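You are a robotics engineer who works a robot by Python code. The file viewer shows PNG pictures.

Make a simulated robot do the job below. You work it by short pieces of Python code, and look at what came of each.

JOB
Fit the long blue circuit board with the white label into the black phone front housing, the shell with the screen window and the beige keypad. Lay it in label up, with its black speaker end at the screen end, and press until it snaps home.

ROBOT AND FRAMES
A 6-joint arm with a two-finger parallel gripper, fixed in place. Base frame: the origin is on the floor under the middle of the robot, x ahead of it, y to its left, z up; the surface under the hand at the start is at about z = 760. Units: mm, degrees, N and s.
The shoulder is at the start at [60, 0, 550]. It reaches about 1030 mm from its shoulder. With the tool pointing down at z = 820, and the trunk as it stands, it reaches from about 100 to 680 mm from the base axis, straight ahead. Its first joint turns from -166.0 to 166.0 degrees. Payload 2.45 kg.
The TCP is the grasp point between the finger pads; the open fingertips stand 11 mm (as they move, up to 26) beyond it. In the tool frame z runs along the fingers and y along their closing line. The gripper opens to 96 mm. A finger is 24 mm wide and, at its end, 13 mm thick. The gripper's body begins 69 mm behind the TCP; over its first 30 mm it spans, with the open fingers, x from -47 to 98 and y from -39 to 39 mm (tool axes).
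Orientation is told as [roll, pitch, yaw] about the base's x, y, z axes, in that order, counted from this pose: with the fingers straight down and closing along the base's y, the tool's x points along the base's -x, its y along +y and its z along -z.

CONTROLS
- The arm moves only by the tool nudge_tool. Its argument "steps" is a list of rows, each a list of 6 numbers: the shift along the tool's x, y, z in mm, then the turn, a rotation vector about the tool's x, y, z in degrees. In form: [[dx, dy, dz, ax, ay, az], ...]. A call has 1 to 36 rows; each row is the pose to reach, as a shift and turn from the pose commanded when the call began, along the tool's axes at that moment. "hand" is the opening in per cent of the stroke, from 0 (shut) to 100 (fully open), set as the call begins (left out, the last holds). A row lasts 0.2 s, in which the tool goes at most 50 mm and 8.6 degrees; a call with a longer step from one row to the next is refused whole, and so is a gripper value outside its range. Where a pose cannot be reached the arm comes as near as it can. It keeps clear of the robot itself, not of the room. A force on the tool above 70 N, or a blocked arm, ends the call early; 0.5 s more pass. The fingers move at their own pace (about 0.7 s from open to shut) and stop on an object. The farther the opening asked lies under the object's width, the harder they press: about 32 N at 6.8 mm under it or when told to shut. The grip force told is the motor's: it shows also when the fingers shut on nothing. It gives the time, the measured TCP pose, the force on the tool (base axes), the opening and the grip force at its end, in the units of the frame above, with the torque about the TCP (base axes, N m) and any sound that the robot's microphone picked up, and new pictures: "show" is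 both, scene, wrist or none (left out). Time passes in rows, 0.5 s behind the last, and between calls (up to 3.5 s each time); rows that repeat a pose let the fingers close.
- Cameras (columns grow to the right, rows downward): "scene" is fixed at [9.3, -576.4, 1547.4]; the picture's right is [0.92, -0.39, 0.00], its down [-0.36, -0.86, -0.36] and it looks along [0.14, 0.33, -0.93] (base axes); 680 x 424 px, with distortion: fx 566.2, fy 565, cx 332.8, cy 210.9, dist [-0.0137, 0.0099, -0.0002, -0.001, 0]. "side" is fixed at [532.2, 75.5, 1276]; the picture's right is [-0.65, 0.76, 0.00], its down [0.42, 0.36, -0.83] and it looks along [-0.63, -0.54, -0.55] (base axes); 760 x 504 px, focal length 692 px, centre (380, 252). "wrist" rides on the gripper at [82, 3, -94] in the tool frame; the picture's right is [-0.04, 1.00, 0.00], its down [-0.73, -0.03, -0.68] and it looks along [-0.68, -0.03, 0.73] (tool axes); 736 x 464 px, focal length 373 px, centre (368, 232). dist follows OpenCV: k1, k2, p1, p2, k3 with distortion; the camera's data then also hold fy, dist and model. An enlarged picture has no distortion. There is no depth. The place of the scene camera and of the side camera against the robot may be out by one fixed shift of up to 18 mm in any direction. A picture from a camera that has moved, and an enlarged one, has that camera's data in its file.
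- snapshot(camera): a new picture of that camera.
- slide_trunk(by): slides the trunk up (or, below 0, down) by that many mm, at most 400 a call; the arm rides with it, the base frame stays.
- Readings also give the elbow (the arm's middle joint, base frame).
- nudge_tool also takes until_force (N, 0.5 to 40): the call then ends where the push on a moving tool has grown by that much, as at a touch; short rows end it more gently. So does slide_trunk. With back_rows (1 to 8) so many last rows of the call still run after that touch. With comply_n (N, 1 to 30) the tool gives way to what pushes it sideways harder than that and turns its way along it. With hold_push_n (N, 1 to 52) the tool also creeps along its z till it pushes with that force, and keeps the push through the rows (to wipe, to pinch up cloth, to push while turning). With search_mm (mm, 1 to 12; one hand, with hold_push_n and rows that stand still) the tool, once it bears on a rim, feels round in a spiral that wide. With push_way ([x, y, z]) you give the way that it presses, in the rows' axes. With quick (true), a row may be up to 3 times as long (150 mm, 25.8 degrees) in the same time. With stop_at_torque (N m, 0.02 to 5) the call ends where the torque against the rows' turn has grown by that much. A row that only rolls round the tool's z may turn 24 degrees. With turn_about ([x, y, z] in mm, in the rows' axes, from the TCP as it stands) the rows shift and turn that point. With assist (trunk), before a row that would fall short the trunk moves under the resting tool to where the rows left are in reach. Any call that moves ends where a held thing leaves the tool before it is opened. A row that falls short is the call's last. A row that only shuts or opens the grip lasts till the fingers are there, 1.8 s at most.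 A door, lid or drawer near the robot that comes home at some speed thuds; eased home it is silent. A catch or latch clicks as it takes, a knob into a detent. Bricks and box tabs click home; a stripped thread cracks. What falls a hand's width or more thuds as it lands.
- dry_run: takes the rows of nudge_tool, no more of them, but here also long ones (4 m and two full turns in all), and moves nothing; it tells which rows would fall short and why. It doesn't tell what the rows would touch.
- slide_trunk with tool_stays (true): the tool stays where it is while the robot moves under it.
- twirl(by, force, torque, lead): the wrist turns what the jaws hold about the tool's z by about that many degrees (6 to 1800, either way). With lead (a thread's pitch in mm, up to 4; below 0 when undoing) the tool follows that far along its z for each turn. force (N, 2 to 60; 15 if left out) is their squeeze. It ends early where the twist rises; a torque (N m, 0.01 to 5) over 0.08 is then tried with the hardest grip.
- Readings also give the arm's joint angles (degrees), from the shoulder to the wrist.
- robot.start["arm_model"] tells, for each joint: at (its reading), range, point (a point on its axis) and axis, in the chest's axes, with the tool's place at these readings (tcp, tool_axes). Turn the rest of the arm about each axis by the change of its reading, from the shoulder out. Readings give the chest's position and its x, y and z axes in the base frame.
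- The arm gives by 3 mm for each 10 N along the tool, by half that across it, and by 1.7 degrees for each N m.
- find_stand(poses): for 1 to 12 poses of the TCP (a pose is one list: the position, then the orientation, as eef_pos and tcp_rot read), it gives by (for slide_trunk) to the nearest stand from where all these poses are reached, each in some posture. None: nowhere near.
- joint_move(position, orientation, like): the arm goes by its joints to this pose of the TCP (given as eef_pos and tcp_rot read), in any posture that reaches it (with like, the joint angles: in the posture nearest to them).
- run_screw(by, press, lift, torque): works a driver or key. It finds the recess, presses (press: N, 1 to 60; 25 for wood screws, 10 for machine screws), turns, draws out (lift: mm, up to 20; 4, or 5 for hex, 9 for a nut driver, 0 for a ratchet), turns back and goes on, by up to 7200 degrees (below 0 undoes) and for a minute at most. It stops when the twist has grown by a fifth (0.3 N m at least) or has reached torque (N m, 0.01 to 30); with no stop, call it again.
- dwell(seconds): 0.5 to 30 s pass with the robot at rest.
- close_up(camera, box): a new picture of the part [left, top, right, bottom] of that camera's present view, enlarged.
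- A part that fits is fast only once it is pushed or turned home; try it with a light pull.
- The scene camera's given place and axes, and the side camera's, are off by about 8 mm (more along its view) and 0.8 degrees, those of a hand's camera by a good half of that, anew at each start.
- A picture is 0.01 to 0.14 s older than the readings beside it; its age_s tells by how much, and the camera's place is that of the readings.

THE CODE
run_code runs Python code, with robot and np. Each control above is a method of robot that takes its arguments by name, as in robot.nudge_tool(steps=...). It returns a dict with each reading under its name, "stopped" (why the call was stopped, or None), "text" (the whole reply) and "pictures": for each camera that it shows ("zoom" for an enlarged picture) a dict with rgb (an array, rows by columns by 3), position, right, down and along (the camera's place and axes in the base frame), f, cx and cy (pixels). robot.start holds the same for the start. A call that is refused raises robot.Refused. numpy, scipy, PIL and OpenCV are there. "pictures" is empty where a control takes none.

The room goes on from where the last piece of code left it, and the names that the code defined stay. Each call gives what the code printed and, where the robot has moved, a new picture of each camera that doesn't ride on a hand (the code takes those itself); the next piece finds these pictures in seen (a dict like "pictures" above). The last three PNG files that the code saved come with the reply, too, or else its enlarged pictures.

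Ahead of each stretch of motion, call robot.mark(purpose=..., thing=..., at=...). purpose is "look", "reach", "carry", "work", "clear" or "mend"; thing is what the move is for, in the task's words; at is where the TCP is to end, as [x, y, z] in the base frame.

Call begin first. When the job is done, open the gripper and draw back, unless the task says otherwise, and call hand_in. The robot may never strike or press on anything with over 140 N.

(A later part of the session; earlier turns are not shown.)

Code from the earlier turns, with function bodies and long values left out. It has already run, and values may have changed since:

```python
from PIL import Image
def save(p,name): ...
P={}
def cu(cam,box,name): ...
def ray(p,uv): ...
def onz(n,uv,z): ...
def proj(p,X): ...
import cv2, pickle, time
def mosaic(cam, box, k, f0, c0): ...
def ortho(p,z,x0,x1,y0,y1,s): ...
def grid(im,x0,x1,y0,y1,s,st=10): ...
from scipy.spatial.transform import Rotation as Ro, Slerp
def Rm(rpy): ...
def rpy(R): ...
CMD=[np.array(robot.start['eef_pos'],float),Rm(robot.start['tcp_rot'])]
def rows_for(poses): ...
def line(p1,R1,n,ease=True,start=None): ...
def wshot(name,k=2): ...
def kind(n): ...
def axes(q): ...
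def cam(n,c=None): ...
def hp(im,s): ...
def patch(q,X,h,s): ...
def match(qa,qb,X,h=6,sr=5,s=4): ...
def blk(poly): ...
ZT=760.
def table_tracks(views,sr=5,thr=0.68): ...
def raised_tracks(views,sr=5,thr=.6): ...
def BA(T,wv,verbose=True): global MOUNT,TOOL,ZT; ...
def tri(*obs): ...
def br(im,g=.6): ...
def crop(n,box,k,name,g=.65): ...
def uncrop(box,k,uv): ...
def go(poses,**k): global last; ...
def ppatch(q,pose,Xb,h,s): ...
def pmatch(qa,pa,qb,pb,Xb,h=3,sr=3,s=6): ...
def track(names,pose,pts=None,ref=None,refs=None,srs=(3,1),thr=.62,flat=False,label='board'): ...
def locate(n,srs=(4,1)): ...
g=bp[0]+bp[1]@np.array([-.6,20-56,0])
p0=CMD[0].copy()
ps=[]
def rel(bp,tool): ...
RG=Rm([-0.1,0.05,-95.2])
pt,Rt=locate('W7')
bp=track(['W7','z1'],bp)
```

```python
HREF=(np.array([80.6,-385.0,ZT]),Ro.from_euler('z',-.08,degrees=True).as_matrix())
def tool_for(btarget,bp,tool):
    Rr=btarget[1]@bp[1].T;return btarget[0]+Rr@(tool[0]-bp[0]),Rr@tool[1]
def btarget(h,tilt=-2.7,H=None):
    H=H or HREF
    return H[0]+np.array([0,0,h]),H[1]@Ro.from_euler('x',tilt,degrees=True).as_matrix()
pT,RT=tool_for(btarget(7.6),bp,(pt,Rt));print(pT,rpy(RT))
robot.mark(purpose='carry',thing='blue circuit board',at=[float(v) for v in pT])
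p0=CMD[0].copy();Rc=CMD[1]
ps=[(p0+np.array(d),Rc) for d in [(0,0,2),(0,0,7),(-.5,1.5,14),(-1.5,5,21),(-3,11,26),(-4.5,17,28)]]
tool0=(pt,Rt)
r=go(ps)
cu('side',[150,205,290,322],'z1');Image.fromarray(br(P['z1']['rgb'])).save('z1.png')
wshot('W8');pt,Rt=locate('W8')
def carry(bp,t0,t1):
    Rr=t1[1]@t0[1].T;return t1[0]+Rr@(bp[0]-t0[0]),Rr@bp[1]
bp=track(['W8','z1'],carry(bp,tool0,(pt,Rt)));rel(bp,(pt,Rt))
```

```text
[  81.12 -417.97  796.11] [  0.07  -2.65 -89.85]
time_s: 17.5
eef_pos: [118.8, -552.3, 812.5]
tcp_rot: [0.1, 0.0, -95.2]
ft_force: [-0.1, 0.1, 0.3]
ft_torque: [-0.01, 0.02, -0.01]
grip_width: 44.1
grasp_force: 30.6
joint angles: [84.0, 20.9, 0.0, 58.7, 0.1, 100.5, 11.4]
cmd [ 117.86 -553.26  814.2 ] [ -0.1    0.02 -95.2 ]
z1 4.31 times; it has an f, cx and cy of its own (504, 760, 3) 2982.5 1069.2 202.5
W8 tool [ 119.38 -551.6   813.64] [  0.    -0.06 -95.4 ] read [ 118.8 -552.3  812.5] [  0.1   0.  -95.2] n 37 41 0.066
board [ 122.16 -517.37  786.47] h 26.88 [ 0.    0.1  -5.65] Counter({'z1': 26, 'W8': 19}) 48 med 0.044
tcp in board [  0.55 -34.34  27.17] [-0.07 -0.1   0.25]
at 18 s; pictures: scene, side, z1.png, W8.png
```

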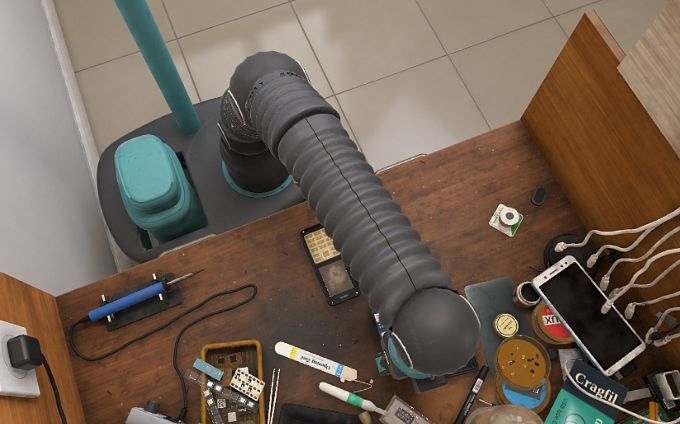

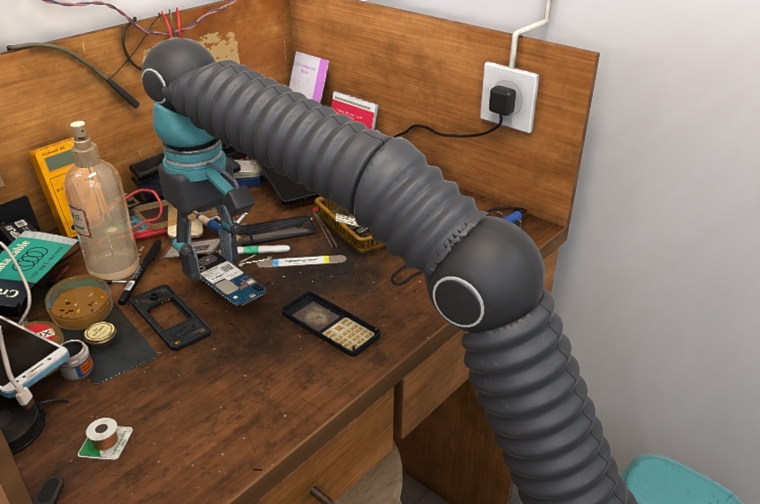

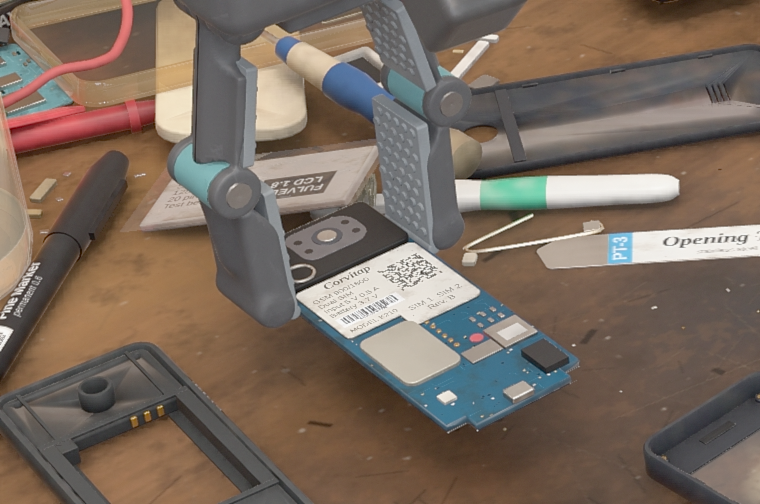

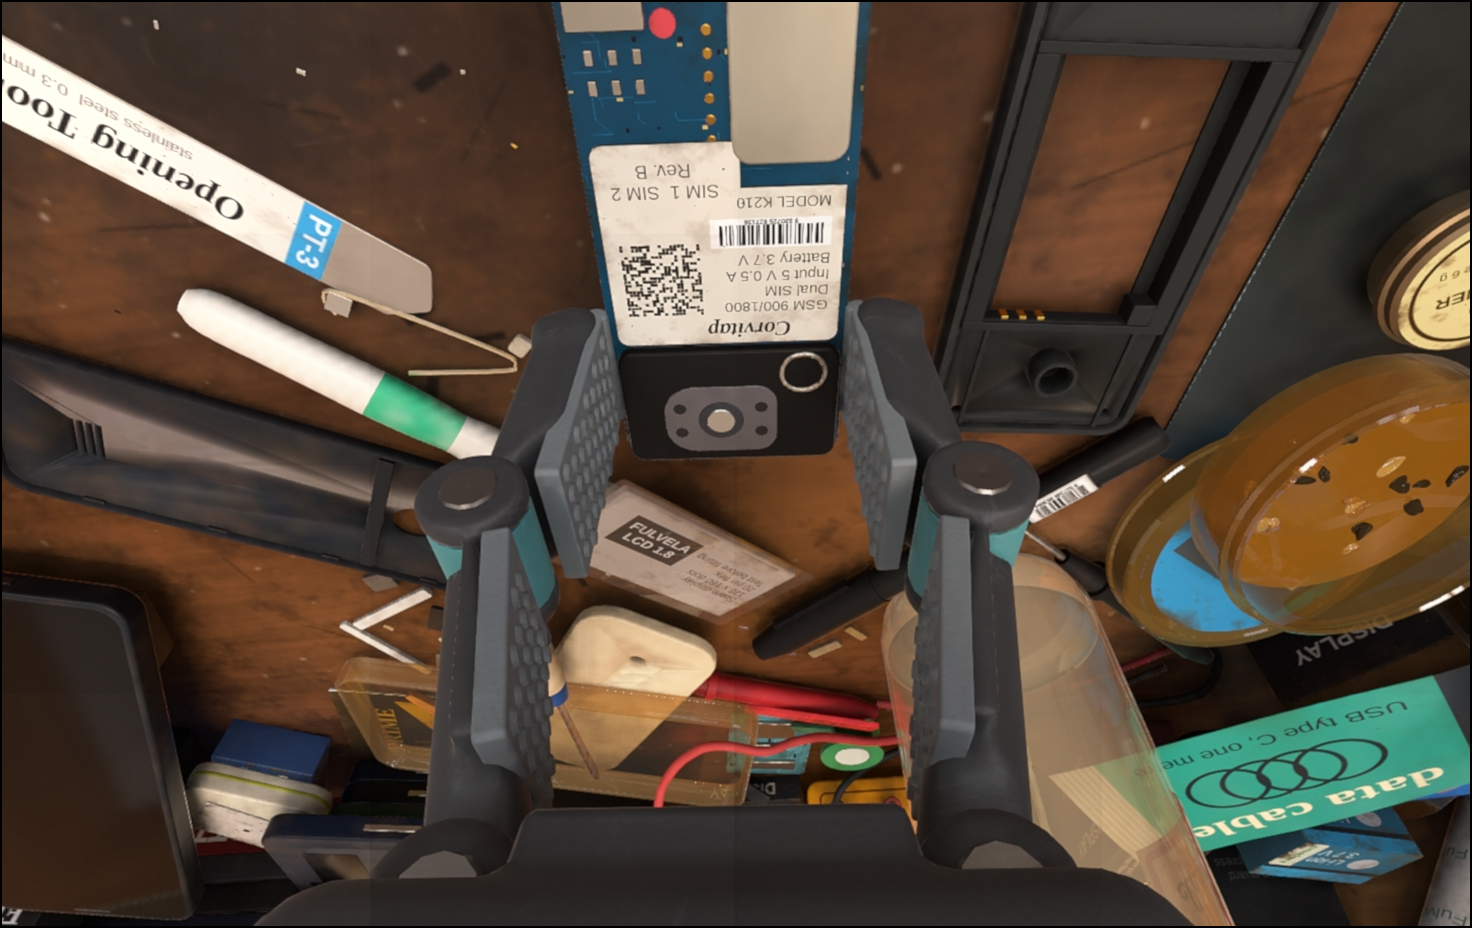

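```python
pT,RT=tool_for(btarget(17),bp,(pt,Rt))
pT=pT+np.array([-.9,-1.3,0]);RT=Ro.from_euler('z',.15,degrees=True).as_matrix()@RT
ps=line(pT,RT,9);z0=CMD[0][2]
for i,(p,R) in enumerate(ps): p[2]=z0+(pT[2]-z0)*((i+1)/9)**2.5
print(robot.dry_run(steps=rows_for(ps))['text'])
tool0=(pt,Rt)
r=go(ps)
def look(n,held=True,scene=True):
    global pt,Rt,bp
    t0=(pt,Rt)
    cu('side',[265,275,391,359],'z1');Image.fromarray(cv2.resize(br(P['z1']['rgb']),None,fx=1.6,fy=1.6,interpolation=cv2.INTER_CUBIC)).save('z1.png')
    cu('scene',[275,215,385,310],'z2');Image.fromarray(br(P['z2']['rgb'],.8)).save('z2.png')
    wshot(n);pt,Rt=locate(n)
    bp=track([n,'z1','z2'],carry(bp,t0,(pt,Rt)) if held else bp);rel(bp,(pt,Rt));inh()
def inh(H=None):
    H=H or HP
    for nm,s in [('speaker end',-56),('middle',0),('notch end',56)]: print(nm,H[1].T@(bp[0]+bp[1]@np.array([0,s,0])-H[0]))
HP=HREF
look('W9')
```

```text
every row is in reach
time_s: 19.8
eef_pos: [80.0, -418.9, 804.4]
tcp_rot: [0.0, -2.5, -89.7]
ft_force: [-0.6, 0.6, -0.7]
ft_torque: [-0.01, 0.03, -0.04]
grip_width: 44.1
grasp_force: 30.2
joint angles: [87.1, -1.7, 0.0, 89.0, -0.1, 90.1, 2.7]
cmd [  80.21 -419.32  805.35] [  0.09  -2.77 -89.67]
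z1 6.00 times; it has an f, cx and cy of its own (504, 760, 3) 4154.2 692.0 -138.0
z2 4.45 times; it has an f, cx and cy of its own (423, 680, 3) 2517.1 352.2 -18.5
W9 tool [  82.44 -419.15  805.6 ] [ -0.03  -2.64 -89.81] read [  80.  -418.9  804.4] [  0.   -2.5 -89.7] n 148 162 0.039
board [  81.87 -386.1   776.85] h 17.25 [-2.56  0.16 -0.09] Counter({'z1': 27, 'W9': 20, 'z2': 1}) 50 med 0.057
tcp in board [  0.54 -34.31  27.25] [-0.08 -0.15  0.28]
speaker end [  1.26 -57.04  19.76]
middle [ 1.27 -1.09 17.25]
notch end [ 1.28 54.85 14.75]
at 20 s; pictures: scene, side, z1.png, z2.png, W9.png
```

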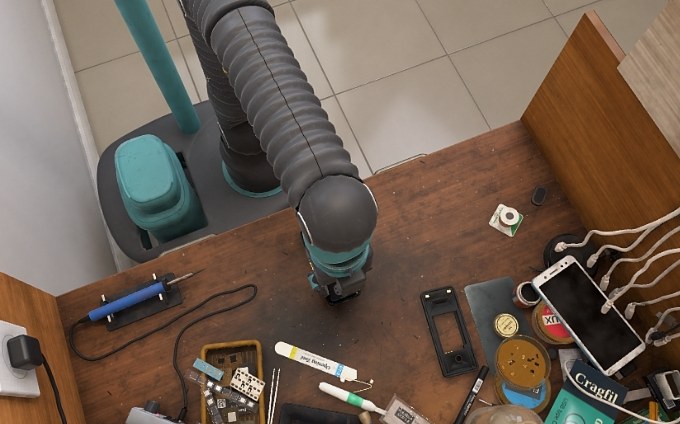

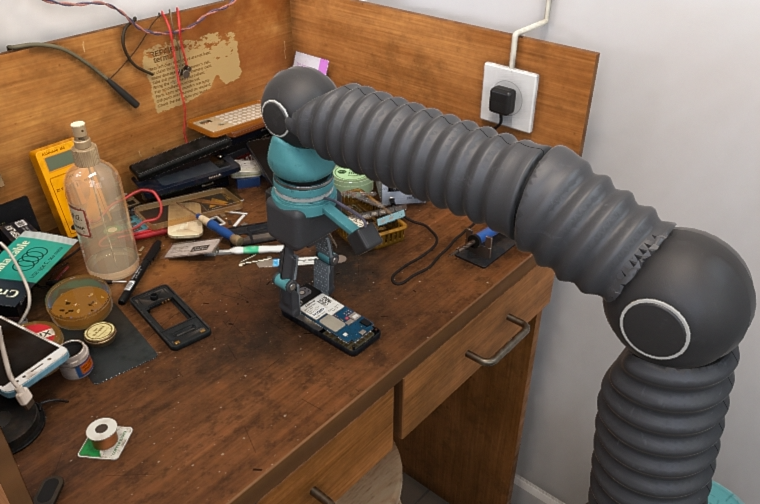

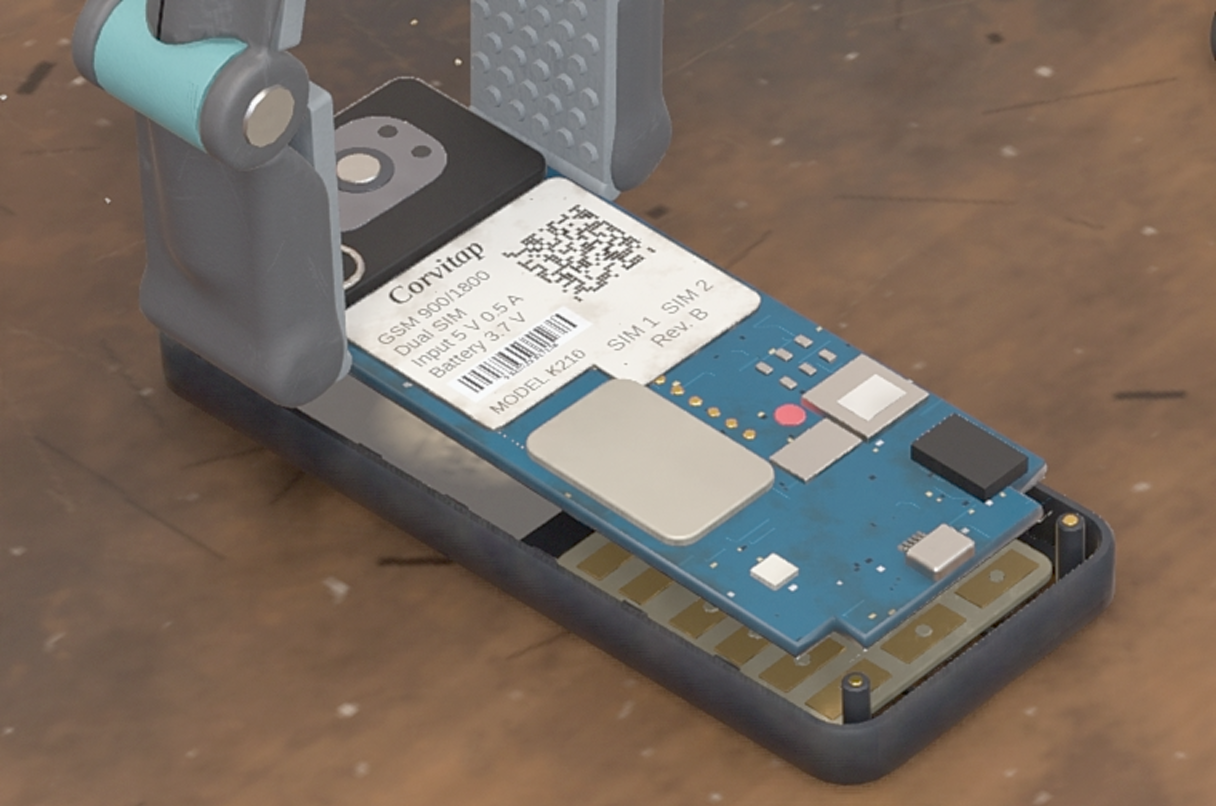

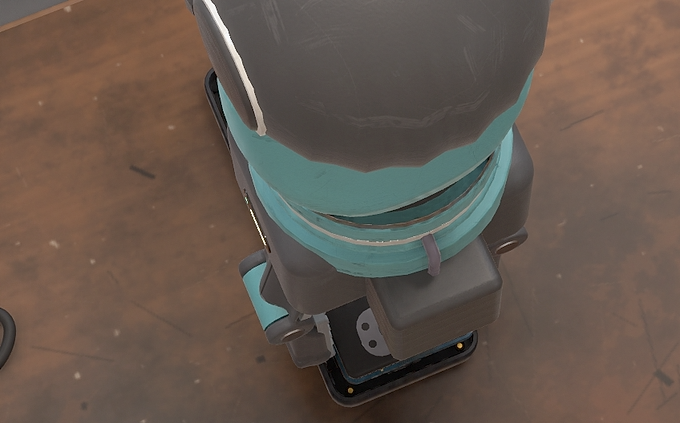

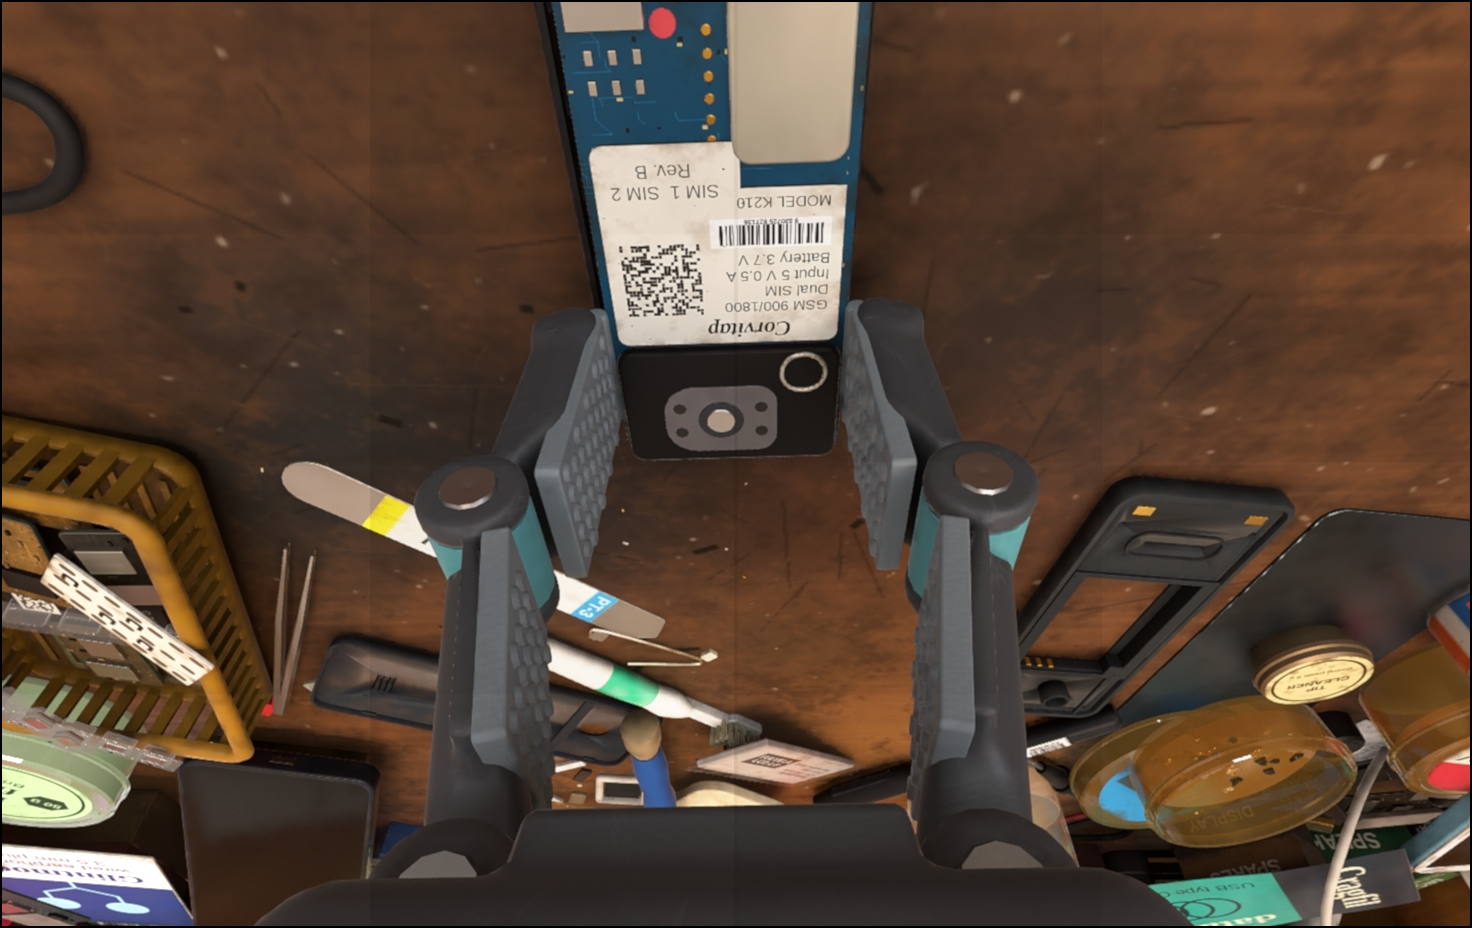

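```python
p0=CMD[0].copy();Rc=CMD[1]
r=go([(p0+np.array(d),Rc) for d in [(-.9,.8,-1.5),(-1.27,1.09,-3.3),(-1.27,1.09,-5)]])
look('W10')
```

```text
time_s: 20.7
eef_pos: [78.9, -419.4, 799.1]
tcp_rot: [0.1, -2.5, -89.7]
ft_force: [0.2, 0.4, 0.3]
ft_torque: [-0.02, -0.01, 0.02]
grip_width: 44.1
grasp_force: 30.5
joint angles: [87.3, -1.9, 0.0, 90.0, -0.1, 89.2, 2.5]
cmd [  78.94 -418.23  800.35] [  0.09  -2.77 -89.67]
z1 6.00 times; it has an f, cx and cy of its own (504, 760, 3) 4154.2 692.0 -138.0
z2 4.45 times; it has an f, cx and cy of its own (423, 680, 3) 2517.1 352.2 -18.5
W10 tool [  80.84 -418.76  799.87] [ -0.03  -2.65 -89.82] read [  78.9 -419.4  799.1] [  0.1  -2.5 -89.7] n 140 161 0.049
board [  80.28 -385.61  771.24] h 11.64 [-2.6   0.17 -0.1 ] Counter({'z1': 26, 'W10': 20, 'z2': 1}) 50 med 0.064
tcp in board [  0.54 -34.41  27.1 ] [-0.05 -0.16  0.27]
speaker end [ -0.33 -56.56  14.19]
middle [-0.32 -0.61 11.64]
notch end [-0.31 55.33  9.1 ]
at 21 s; pictures: scene, side, z1.png, z2.png, W10.png
```

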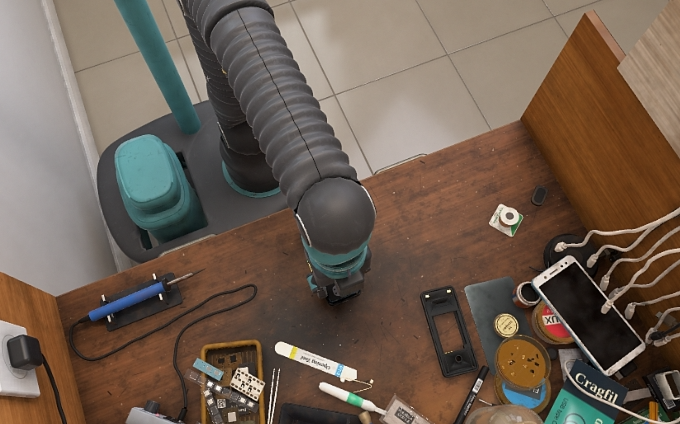

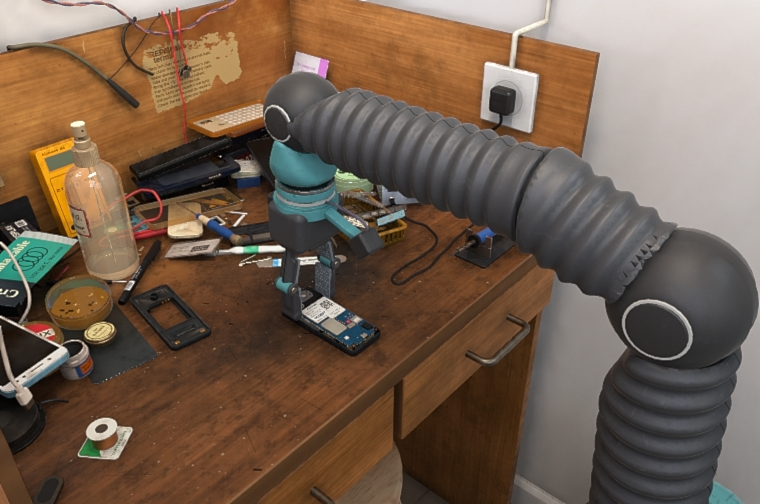

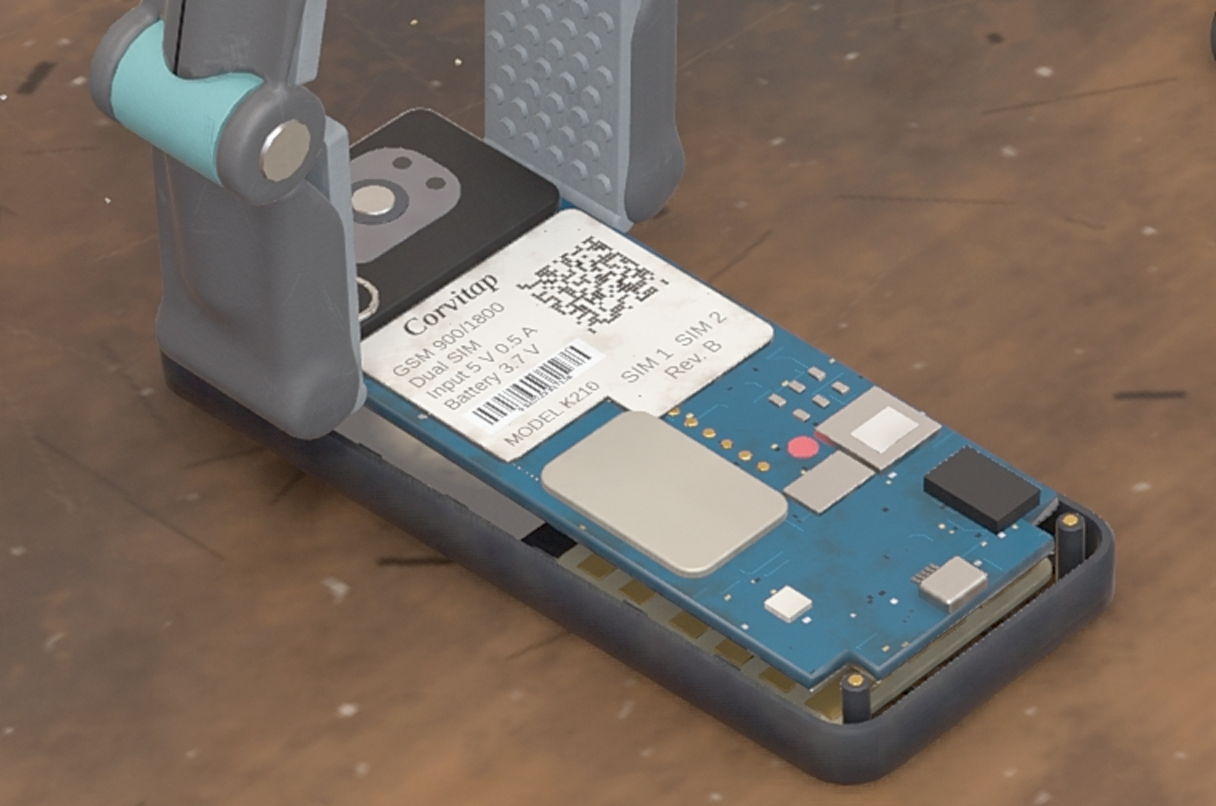

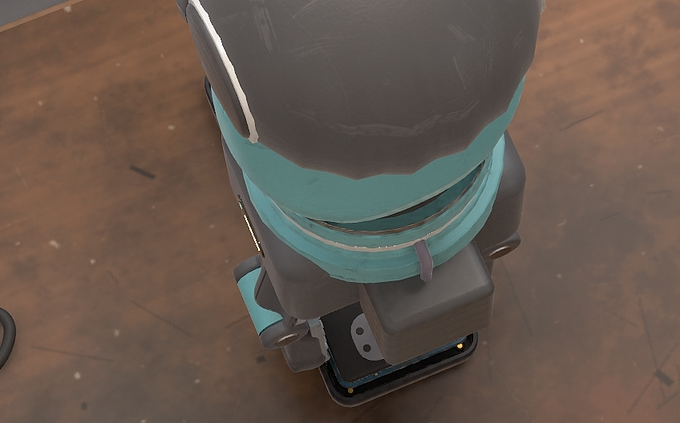

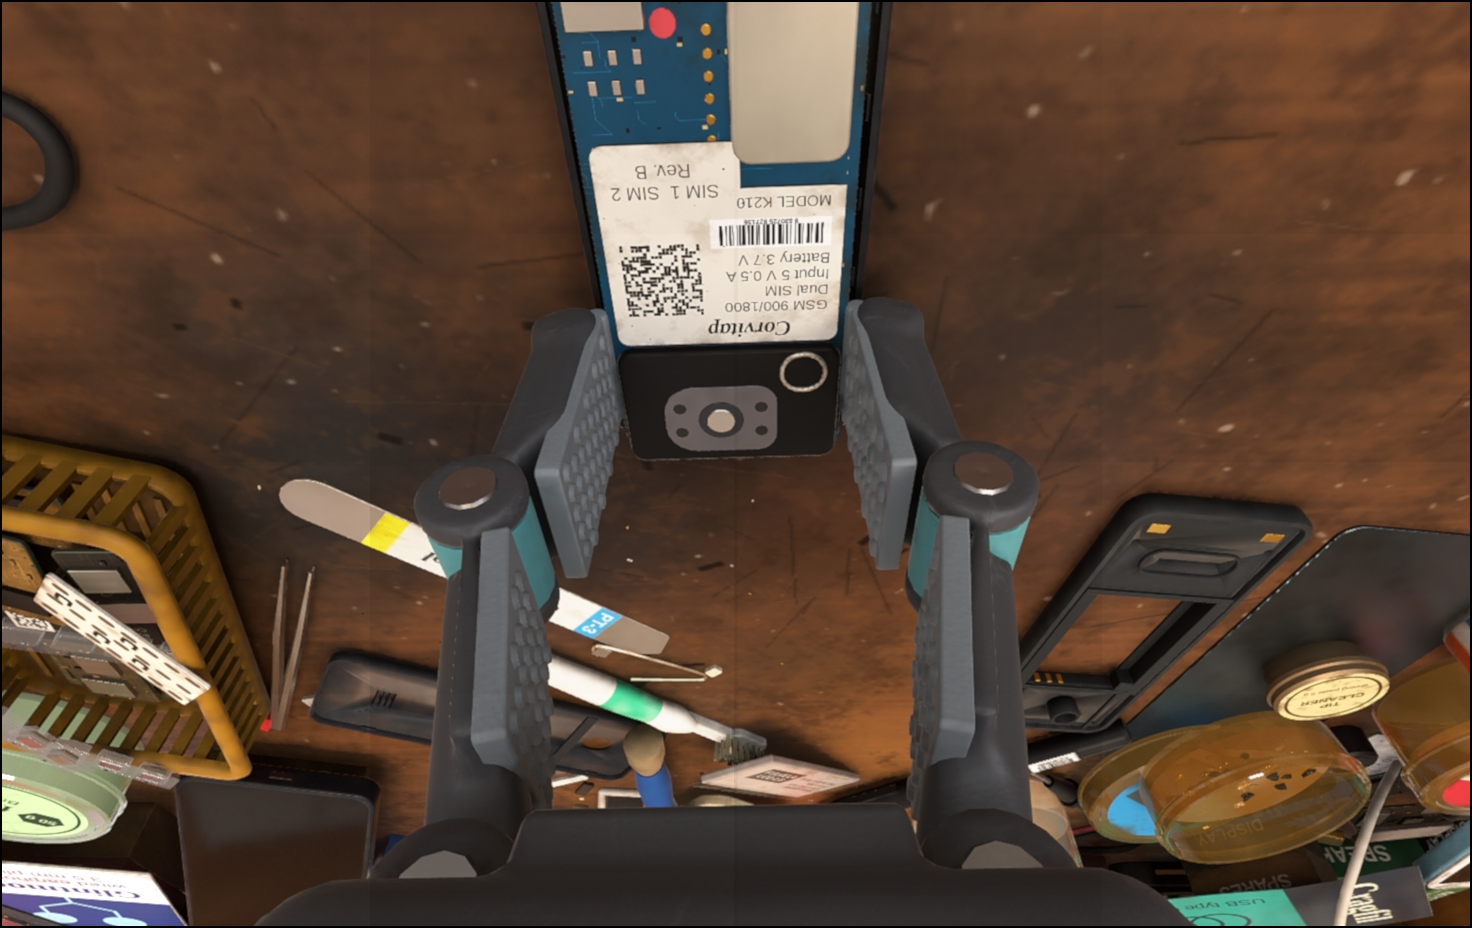

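```python
p0=CMD[0].copy();Rc=CMD[1]
r=go([(p0+np.array([.25*min(1,i/2),.6*min(1,i/2),-.9*i]),Rc) for i in range(1,8)],until_force=1.5)
look('W11')
```

```text
time_s: 22.6
eef_pos: [79.2, -418.1, 793.8]
tcp_rot: [0.1, -2.5, -89.7]
ft_force: [0.7, 0.1, -0.1]
ft_torque: [0.02, 0.02, 0.02]
grip_width: 44.1
grasp_force: 30.0
joint angles: [87.3, -2.0, 0.0, 90.8, -0.1, 88.6, 2.5]
stopped in row 7: the force on the tool changed by as much as was asked; the commanded pose now lies on the row's line, as far along as the tool got
cmd [  79.19 -417.63  794.05] [  0.09  -2.77 -89.67]
z1 6.00 times; it has an f, cx and cy of its own (504, 760, 3) 4154.2 692.0 -138.0
z2 4.45 times; it has an f, cx and cy of its own (423, 680, 3) 2517.1 352.2 -18.5
W11 tool [  80.58 -418.09  795.61] [ -0.02  -2.63 -89.82] read [  79.2 -418.1  793.8] [  0.1  -2.5 -89.7] n 149 163 0.039
board [  80.01 -385.    766.9 ] h 7.3 [-2.58  0.17 -0.1 ] Counter({'z1': 26, 'W11': 20, 'z2': 1}) 50 med 0.057
tcp in board [  0.53 -34.34  27.2 ] [-0.06 -0.17  0.27]
speaker end [ -0.6  -55.95   9.82]
middle [-0.59 -0.    7.3 ]
notch end [-0.58 55.94  4.78]
at 23 s; pictures: scene, side, z1.png, z2.png, W11.png
```

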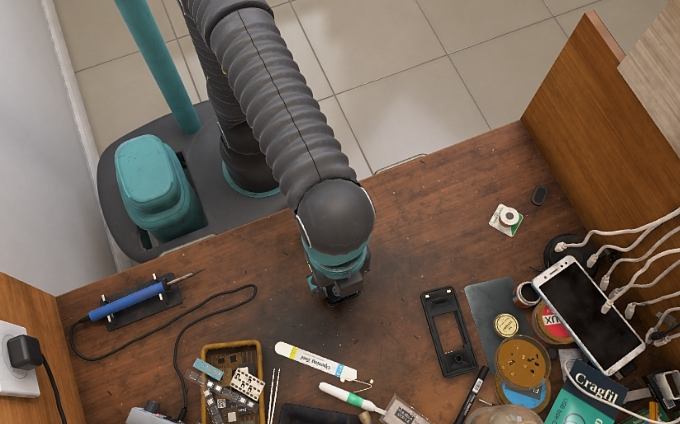

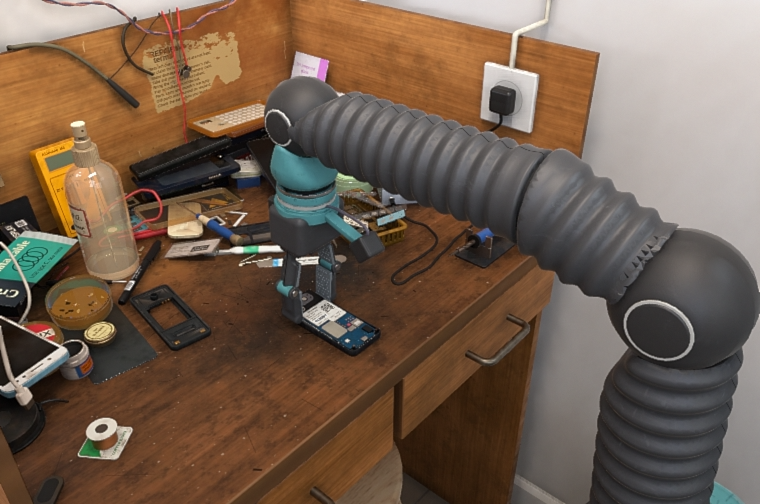

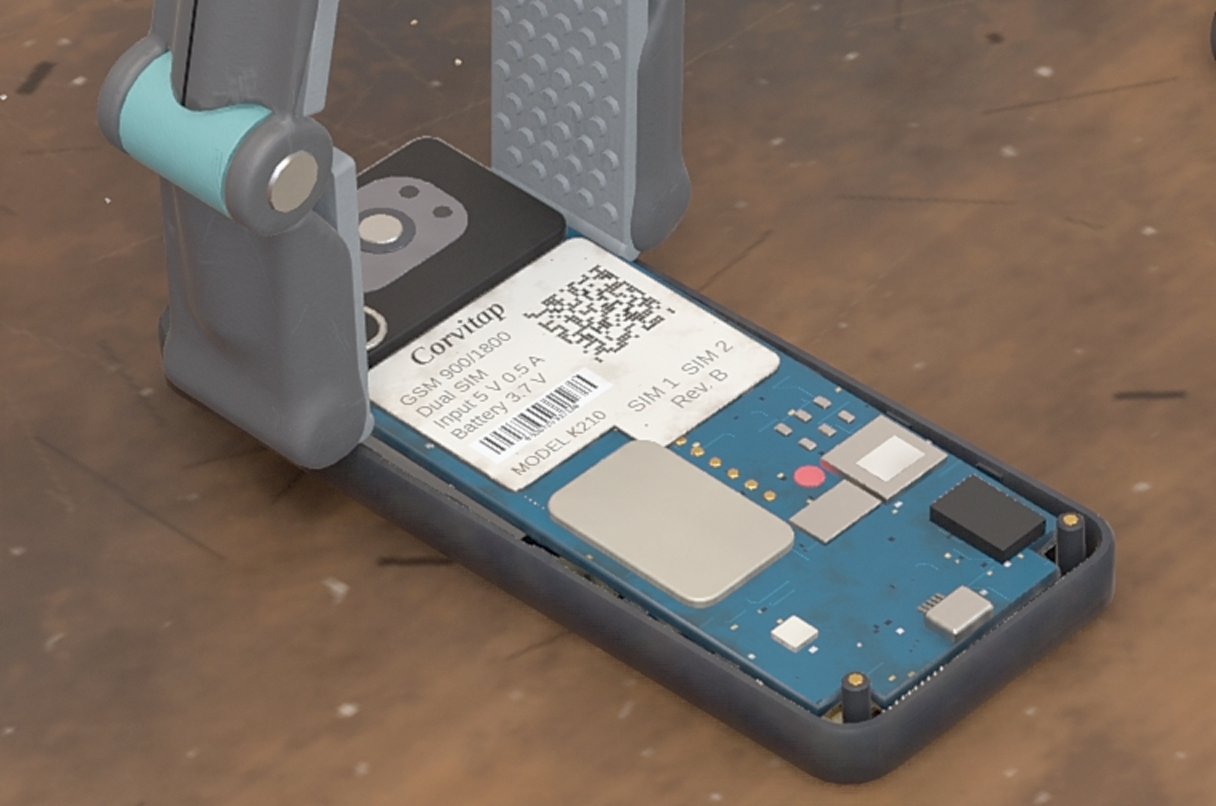

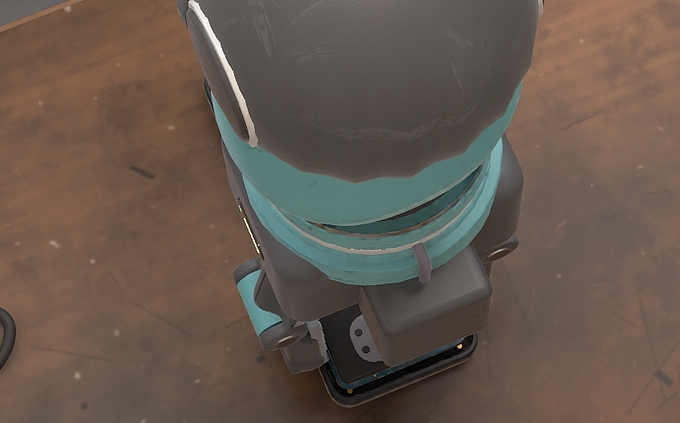

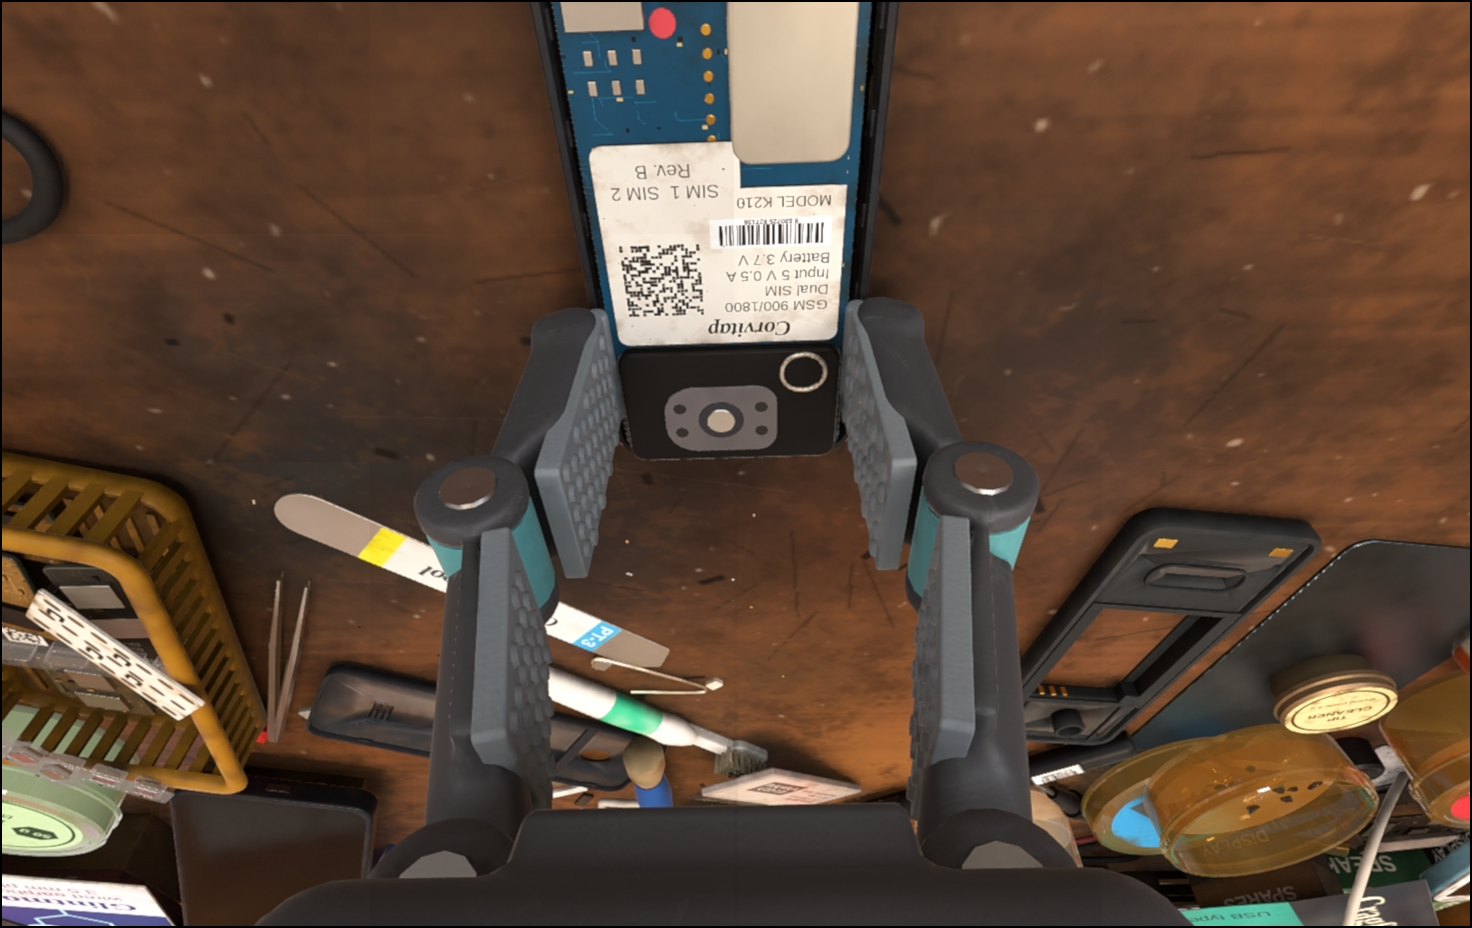

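```python
CMD[0][2]=795.6
robot.mark(purpose='clear',thing='blue circuit board',at=[float(v) for v in CMD[0]])
r=go([(CMD[0]+np.array([.3,0,0]),CMD[1])]*2,hand=51)
bp=btarget(3.5,0)
look('W12',held=False)
```

```text
time_s: 23.6
eef_pos: [79.1, -418.2, 793.7]
tcp_rot: [0.1, -2.5, -89.7]
ft_force: [0.3, 0.6, -0.1]
ft_torque: [-0.02, -0.01, 0.0]
grip_width: 48.8
grasp_force: 0.0
joint angles: [87.3, -2.0, 0.0, 90.9, -0.1, 88.6, 2.5]
cmd [  79.49 -417.63  795.6 ] [  0.09  -2.77 -89.67]
z1 6.00 times; it has an f, cx and cy of its own (504, 760, 3) 4154.2 692.0 -138.0
z2 4.45 times; it has an f, cx and cy of its own (423, 680, 3) 2517.1 352.2 -18.5
W12 tool [  80.56 -418.16  795.46] [ -0.03  -2.63 -89.83] read [  79.1 -418.2  793.7] [  0.1  -2.5 -89.7] n 144 162 0.036
board [  80.   -385.23  762.51] h 2.92 [ 1.31 -0.01 -0.07] Counter({'z1': 25, 'W12': 20, 'z2': 1}) 49 med 0.057
tcp in board [  0.61 -32.16  33.69] [-3.94  0.05  0.23]
speaker end [ -0.59 -56.22   1.63]
middle [-0.6  -0.23  2.92]
notch end [-0.62 55.75  4.2 ]
at 24 s; pictures: scene, side, z1.png, z2.png, W12.png
```

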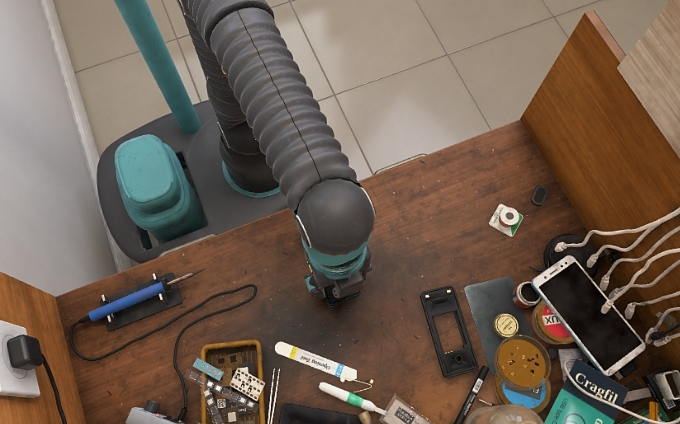

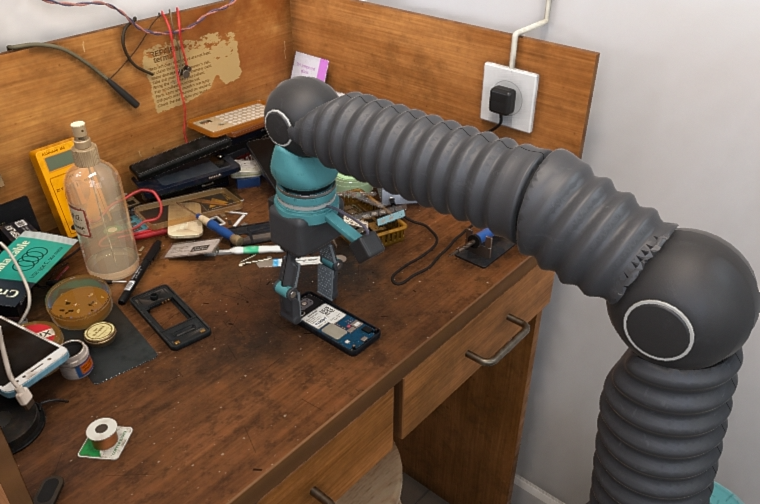

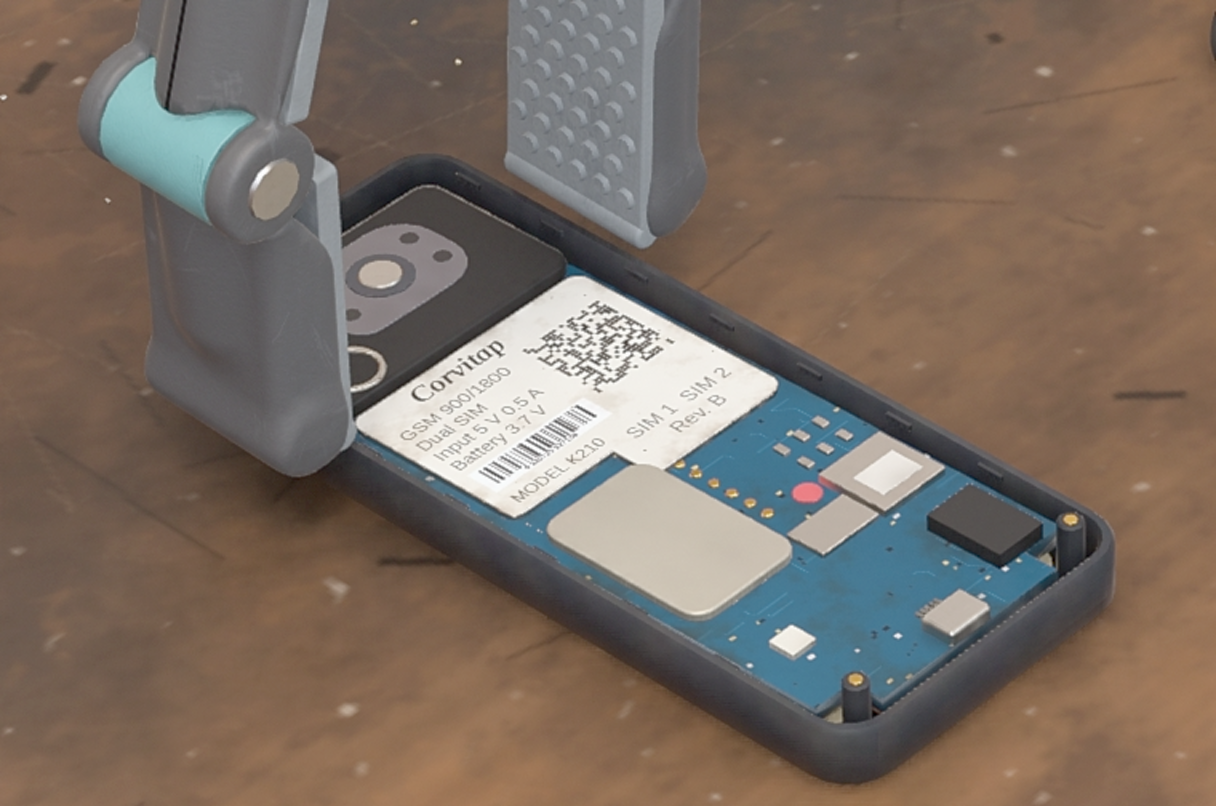

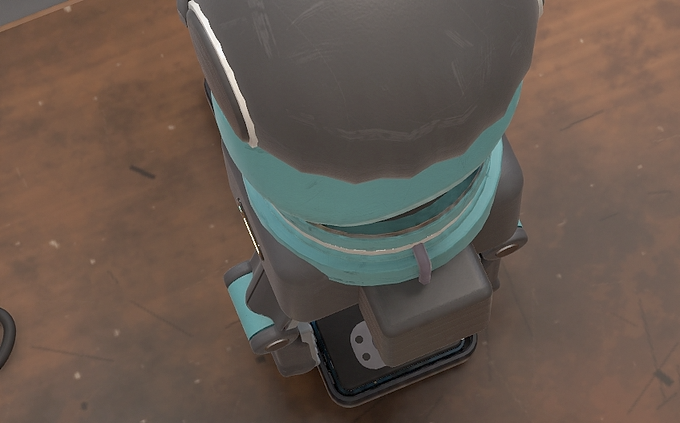

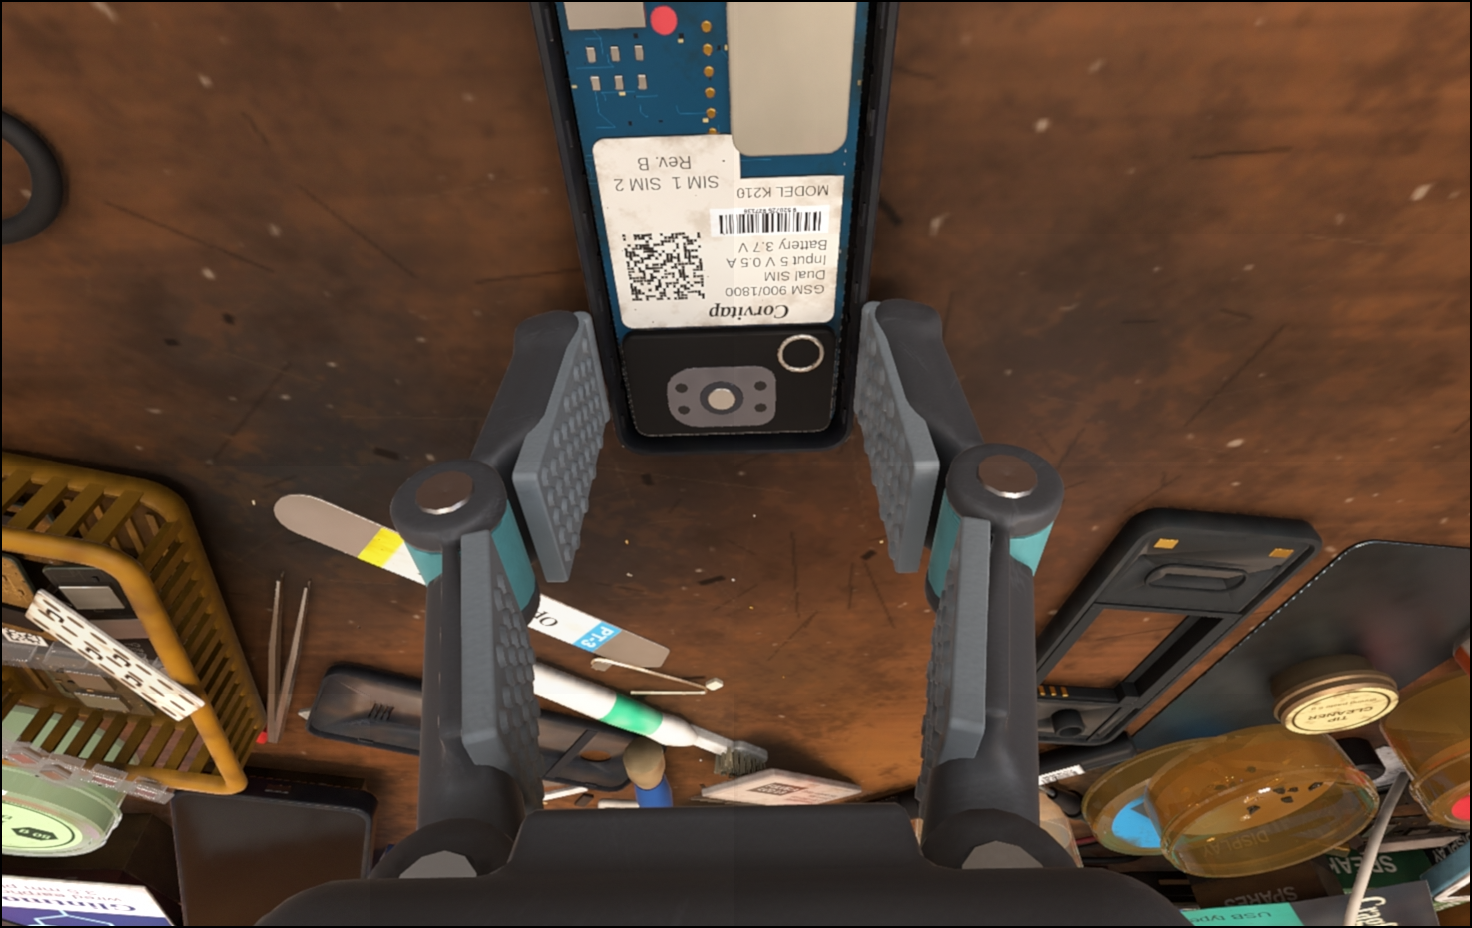

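```python
RP_=Rm([0.1,-0.1,-89.8]);p0=CMD[0].copy()
tgt=np.array([79.4,-384.5])
robot.mark(purpose='reach',thing='blue circuit board',at=[79.4,-384.5,794])
Rs=[R for _,R in line(p0,RP_,6)]
ps=[(np.r_[p0[:2]+(tgt-p0[:2])*f_,z],R) for (f_,z),R in zip([(.03,801),(.22,803),(.52,803),(.8,802),(.96,800),(1,798)],Rs)]
r=go(ps,hand=0)
robot.mark(purpose='work',thing='blue circuit board',at=[79.4,-384.5,791])
r=go(line([*tgt,784],RP_,14,ease=False),until_force=20)
print(r.keys())
look('W13',held=False)
```

```text
time_s: 25.1
eef_pos: [79.2, -386.2, 796.4]
tcp_rot: [0.1, -0.1, -89.8]
ft_force: [0.5, -1.0, -0.8]
ft_torque: [0.05, 0.0, 0.01]
grip_width: 0.0
grasp_force: 25.5
joint angles: [87.2, -5.2, 0.0, 93.7, 0.1, 91.3, 2.6]
cmd [  79.4 -384.5  798. ] [  0.1  -0.1 -89.8]
time_s: 28.5
eef_pos: [78.4, -384.4, 791.8]
tcp_rot: [0.1, -0.1, -89.8]
ft_force: [1.1, 0.9, 3.6]
ft_torque: [0.05, -0.01, 0.04]
grip_width: 0.0
grasp_force: 26.4
joint angles: [87.2, -5.3, 0.0, 94.5, 0.1, 90.8, 2.6]
heard: snap
stopped in row 14: the force on the tool changed by as much as was asked; the commanded pose now lies on the row's line, as far along as the tool got
cmd [  79.4 -384.5  791.8] [  0.1  -0.1 -89.8]
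dict_keys(['stopped', 'text', 'time_s', 'eef_pos', 'tcp_rot', 'ft_force', 'ft_torque', 'grip_width', 'grasp_force', 'joint angles', 'elbow', "joints allow a turn about the tool's z of", 'trunk travel left (down, up)', 'chest position', 'chest axes', 'heard', 'stopped in row 14', 'pictures'])
z1 6.00 times; it has an f, cx and cy of its own (504, 760, 3) 4154.2 692.0 -138.0
z2 4.45 times; it has an f, cx and cy of its own (423, 680, 3) 2517.1 352.2 -18.5
W13 tool [  80.73 -385.18  793.54] [  0.06  -0.1  -89.82] read [  78.4 -384.4  791.8] [  0.1  -0.1 -89.8] n 185 200 0.035
board [  79.96 -385.27  763.21] h 3.62 [ 0.03  0.11 -0.09] Counter({'z1': 15, 'W13': 12, 'z2': 9}) 37 med 0.066
tcp in board [ 0.72  0.11 30.33] [-0.13 -0.17  0.27]
speaker end [ -0.65 -56.27   3.59]
middle [-0.64 -0.27  3.62]
notch end [-0.63 55.73  3.65]
at 28 s; pictures: scene, side, z1.png, z2.png, W13.png
```

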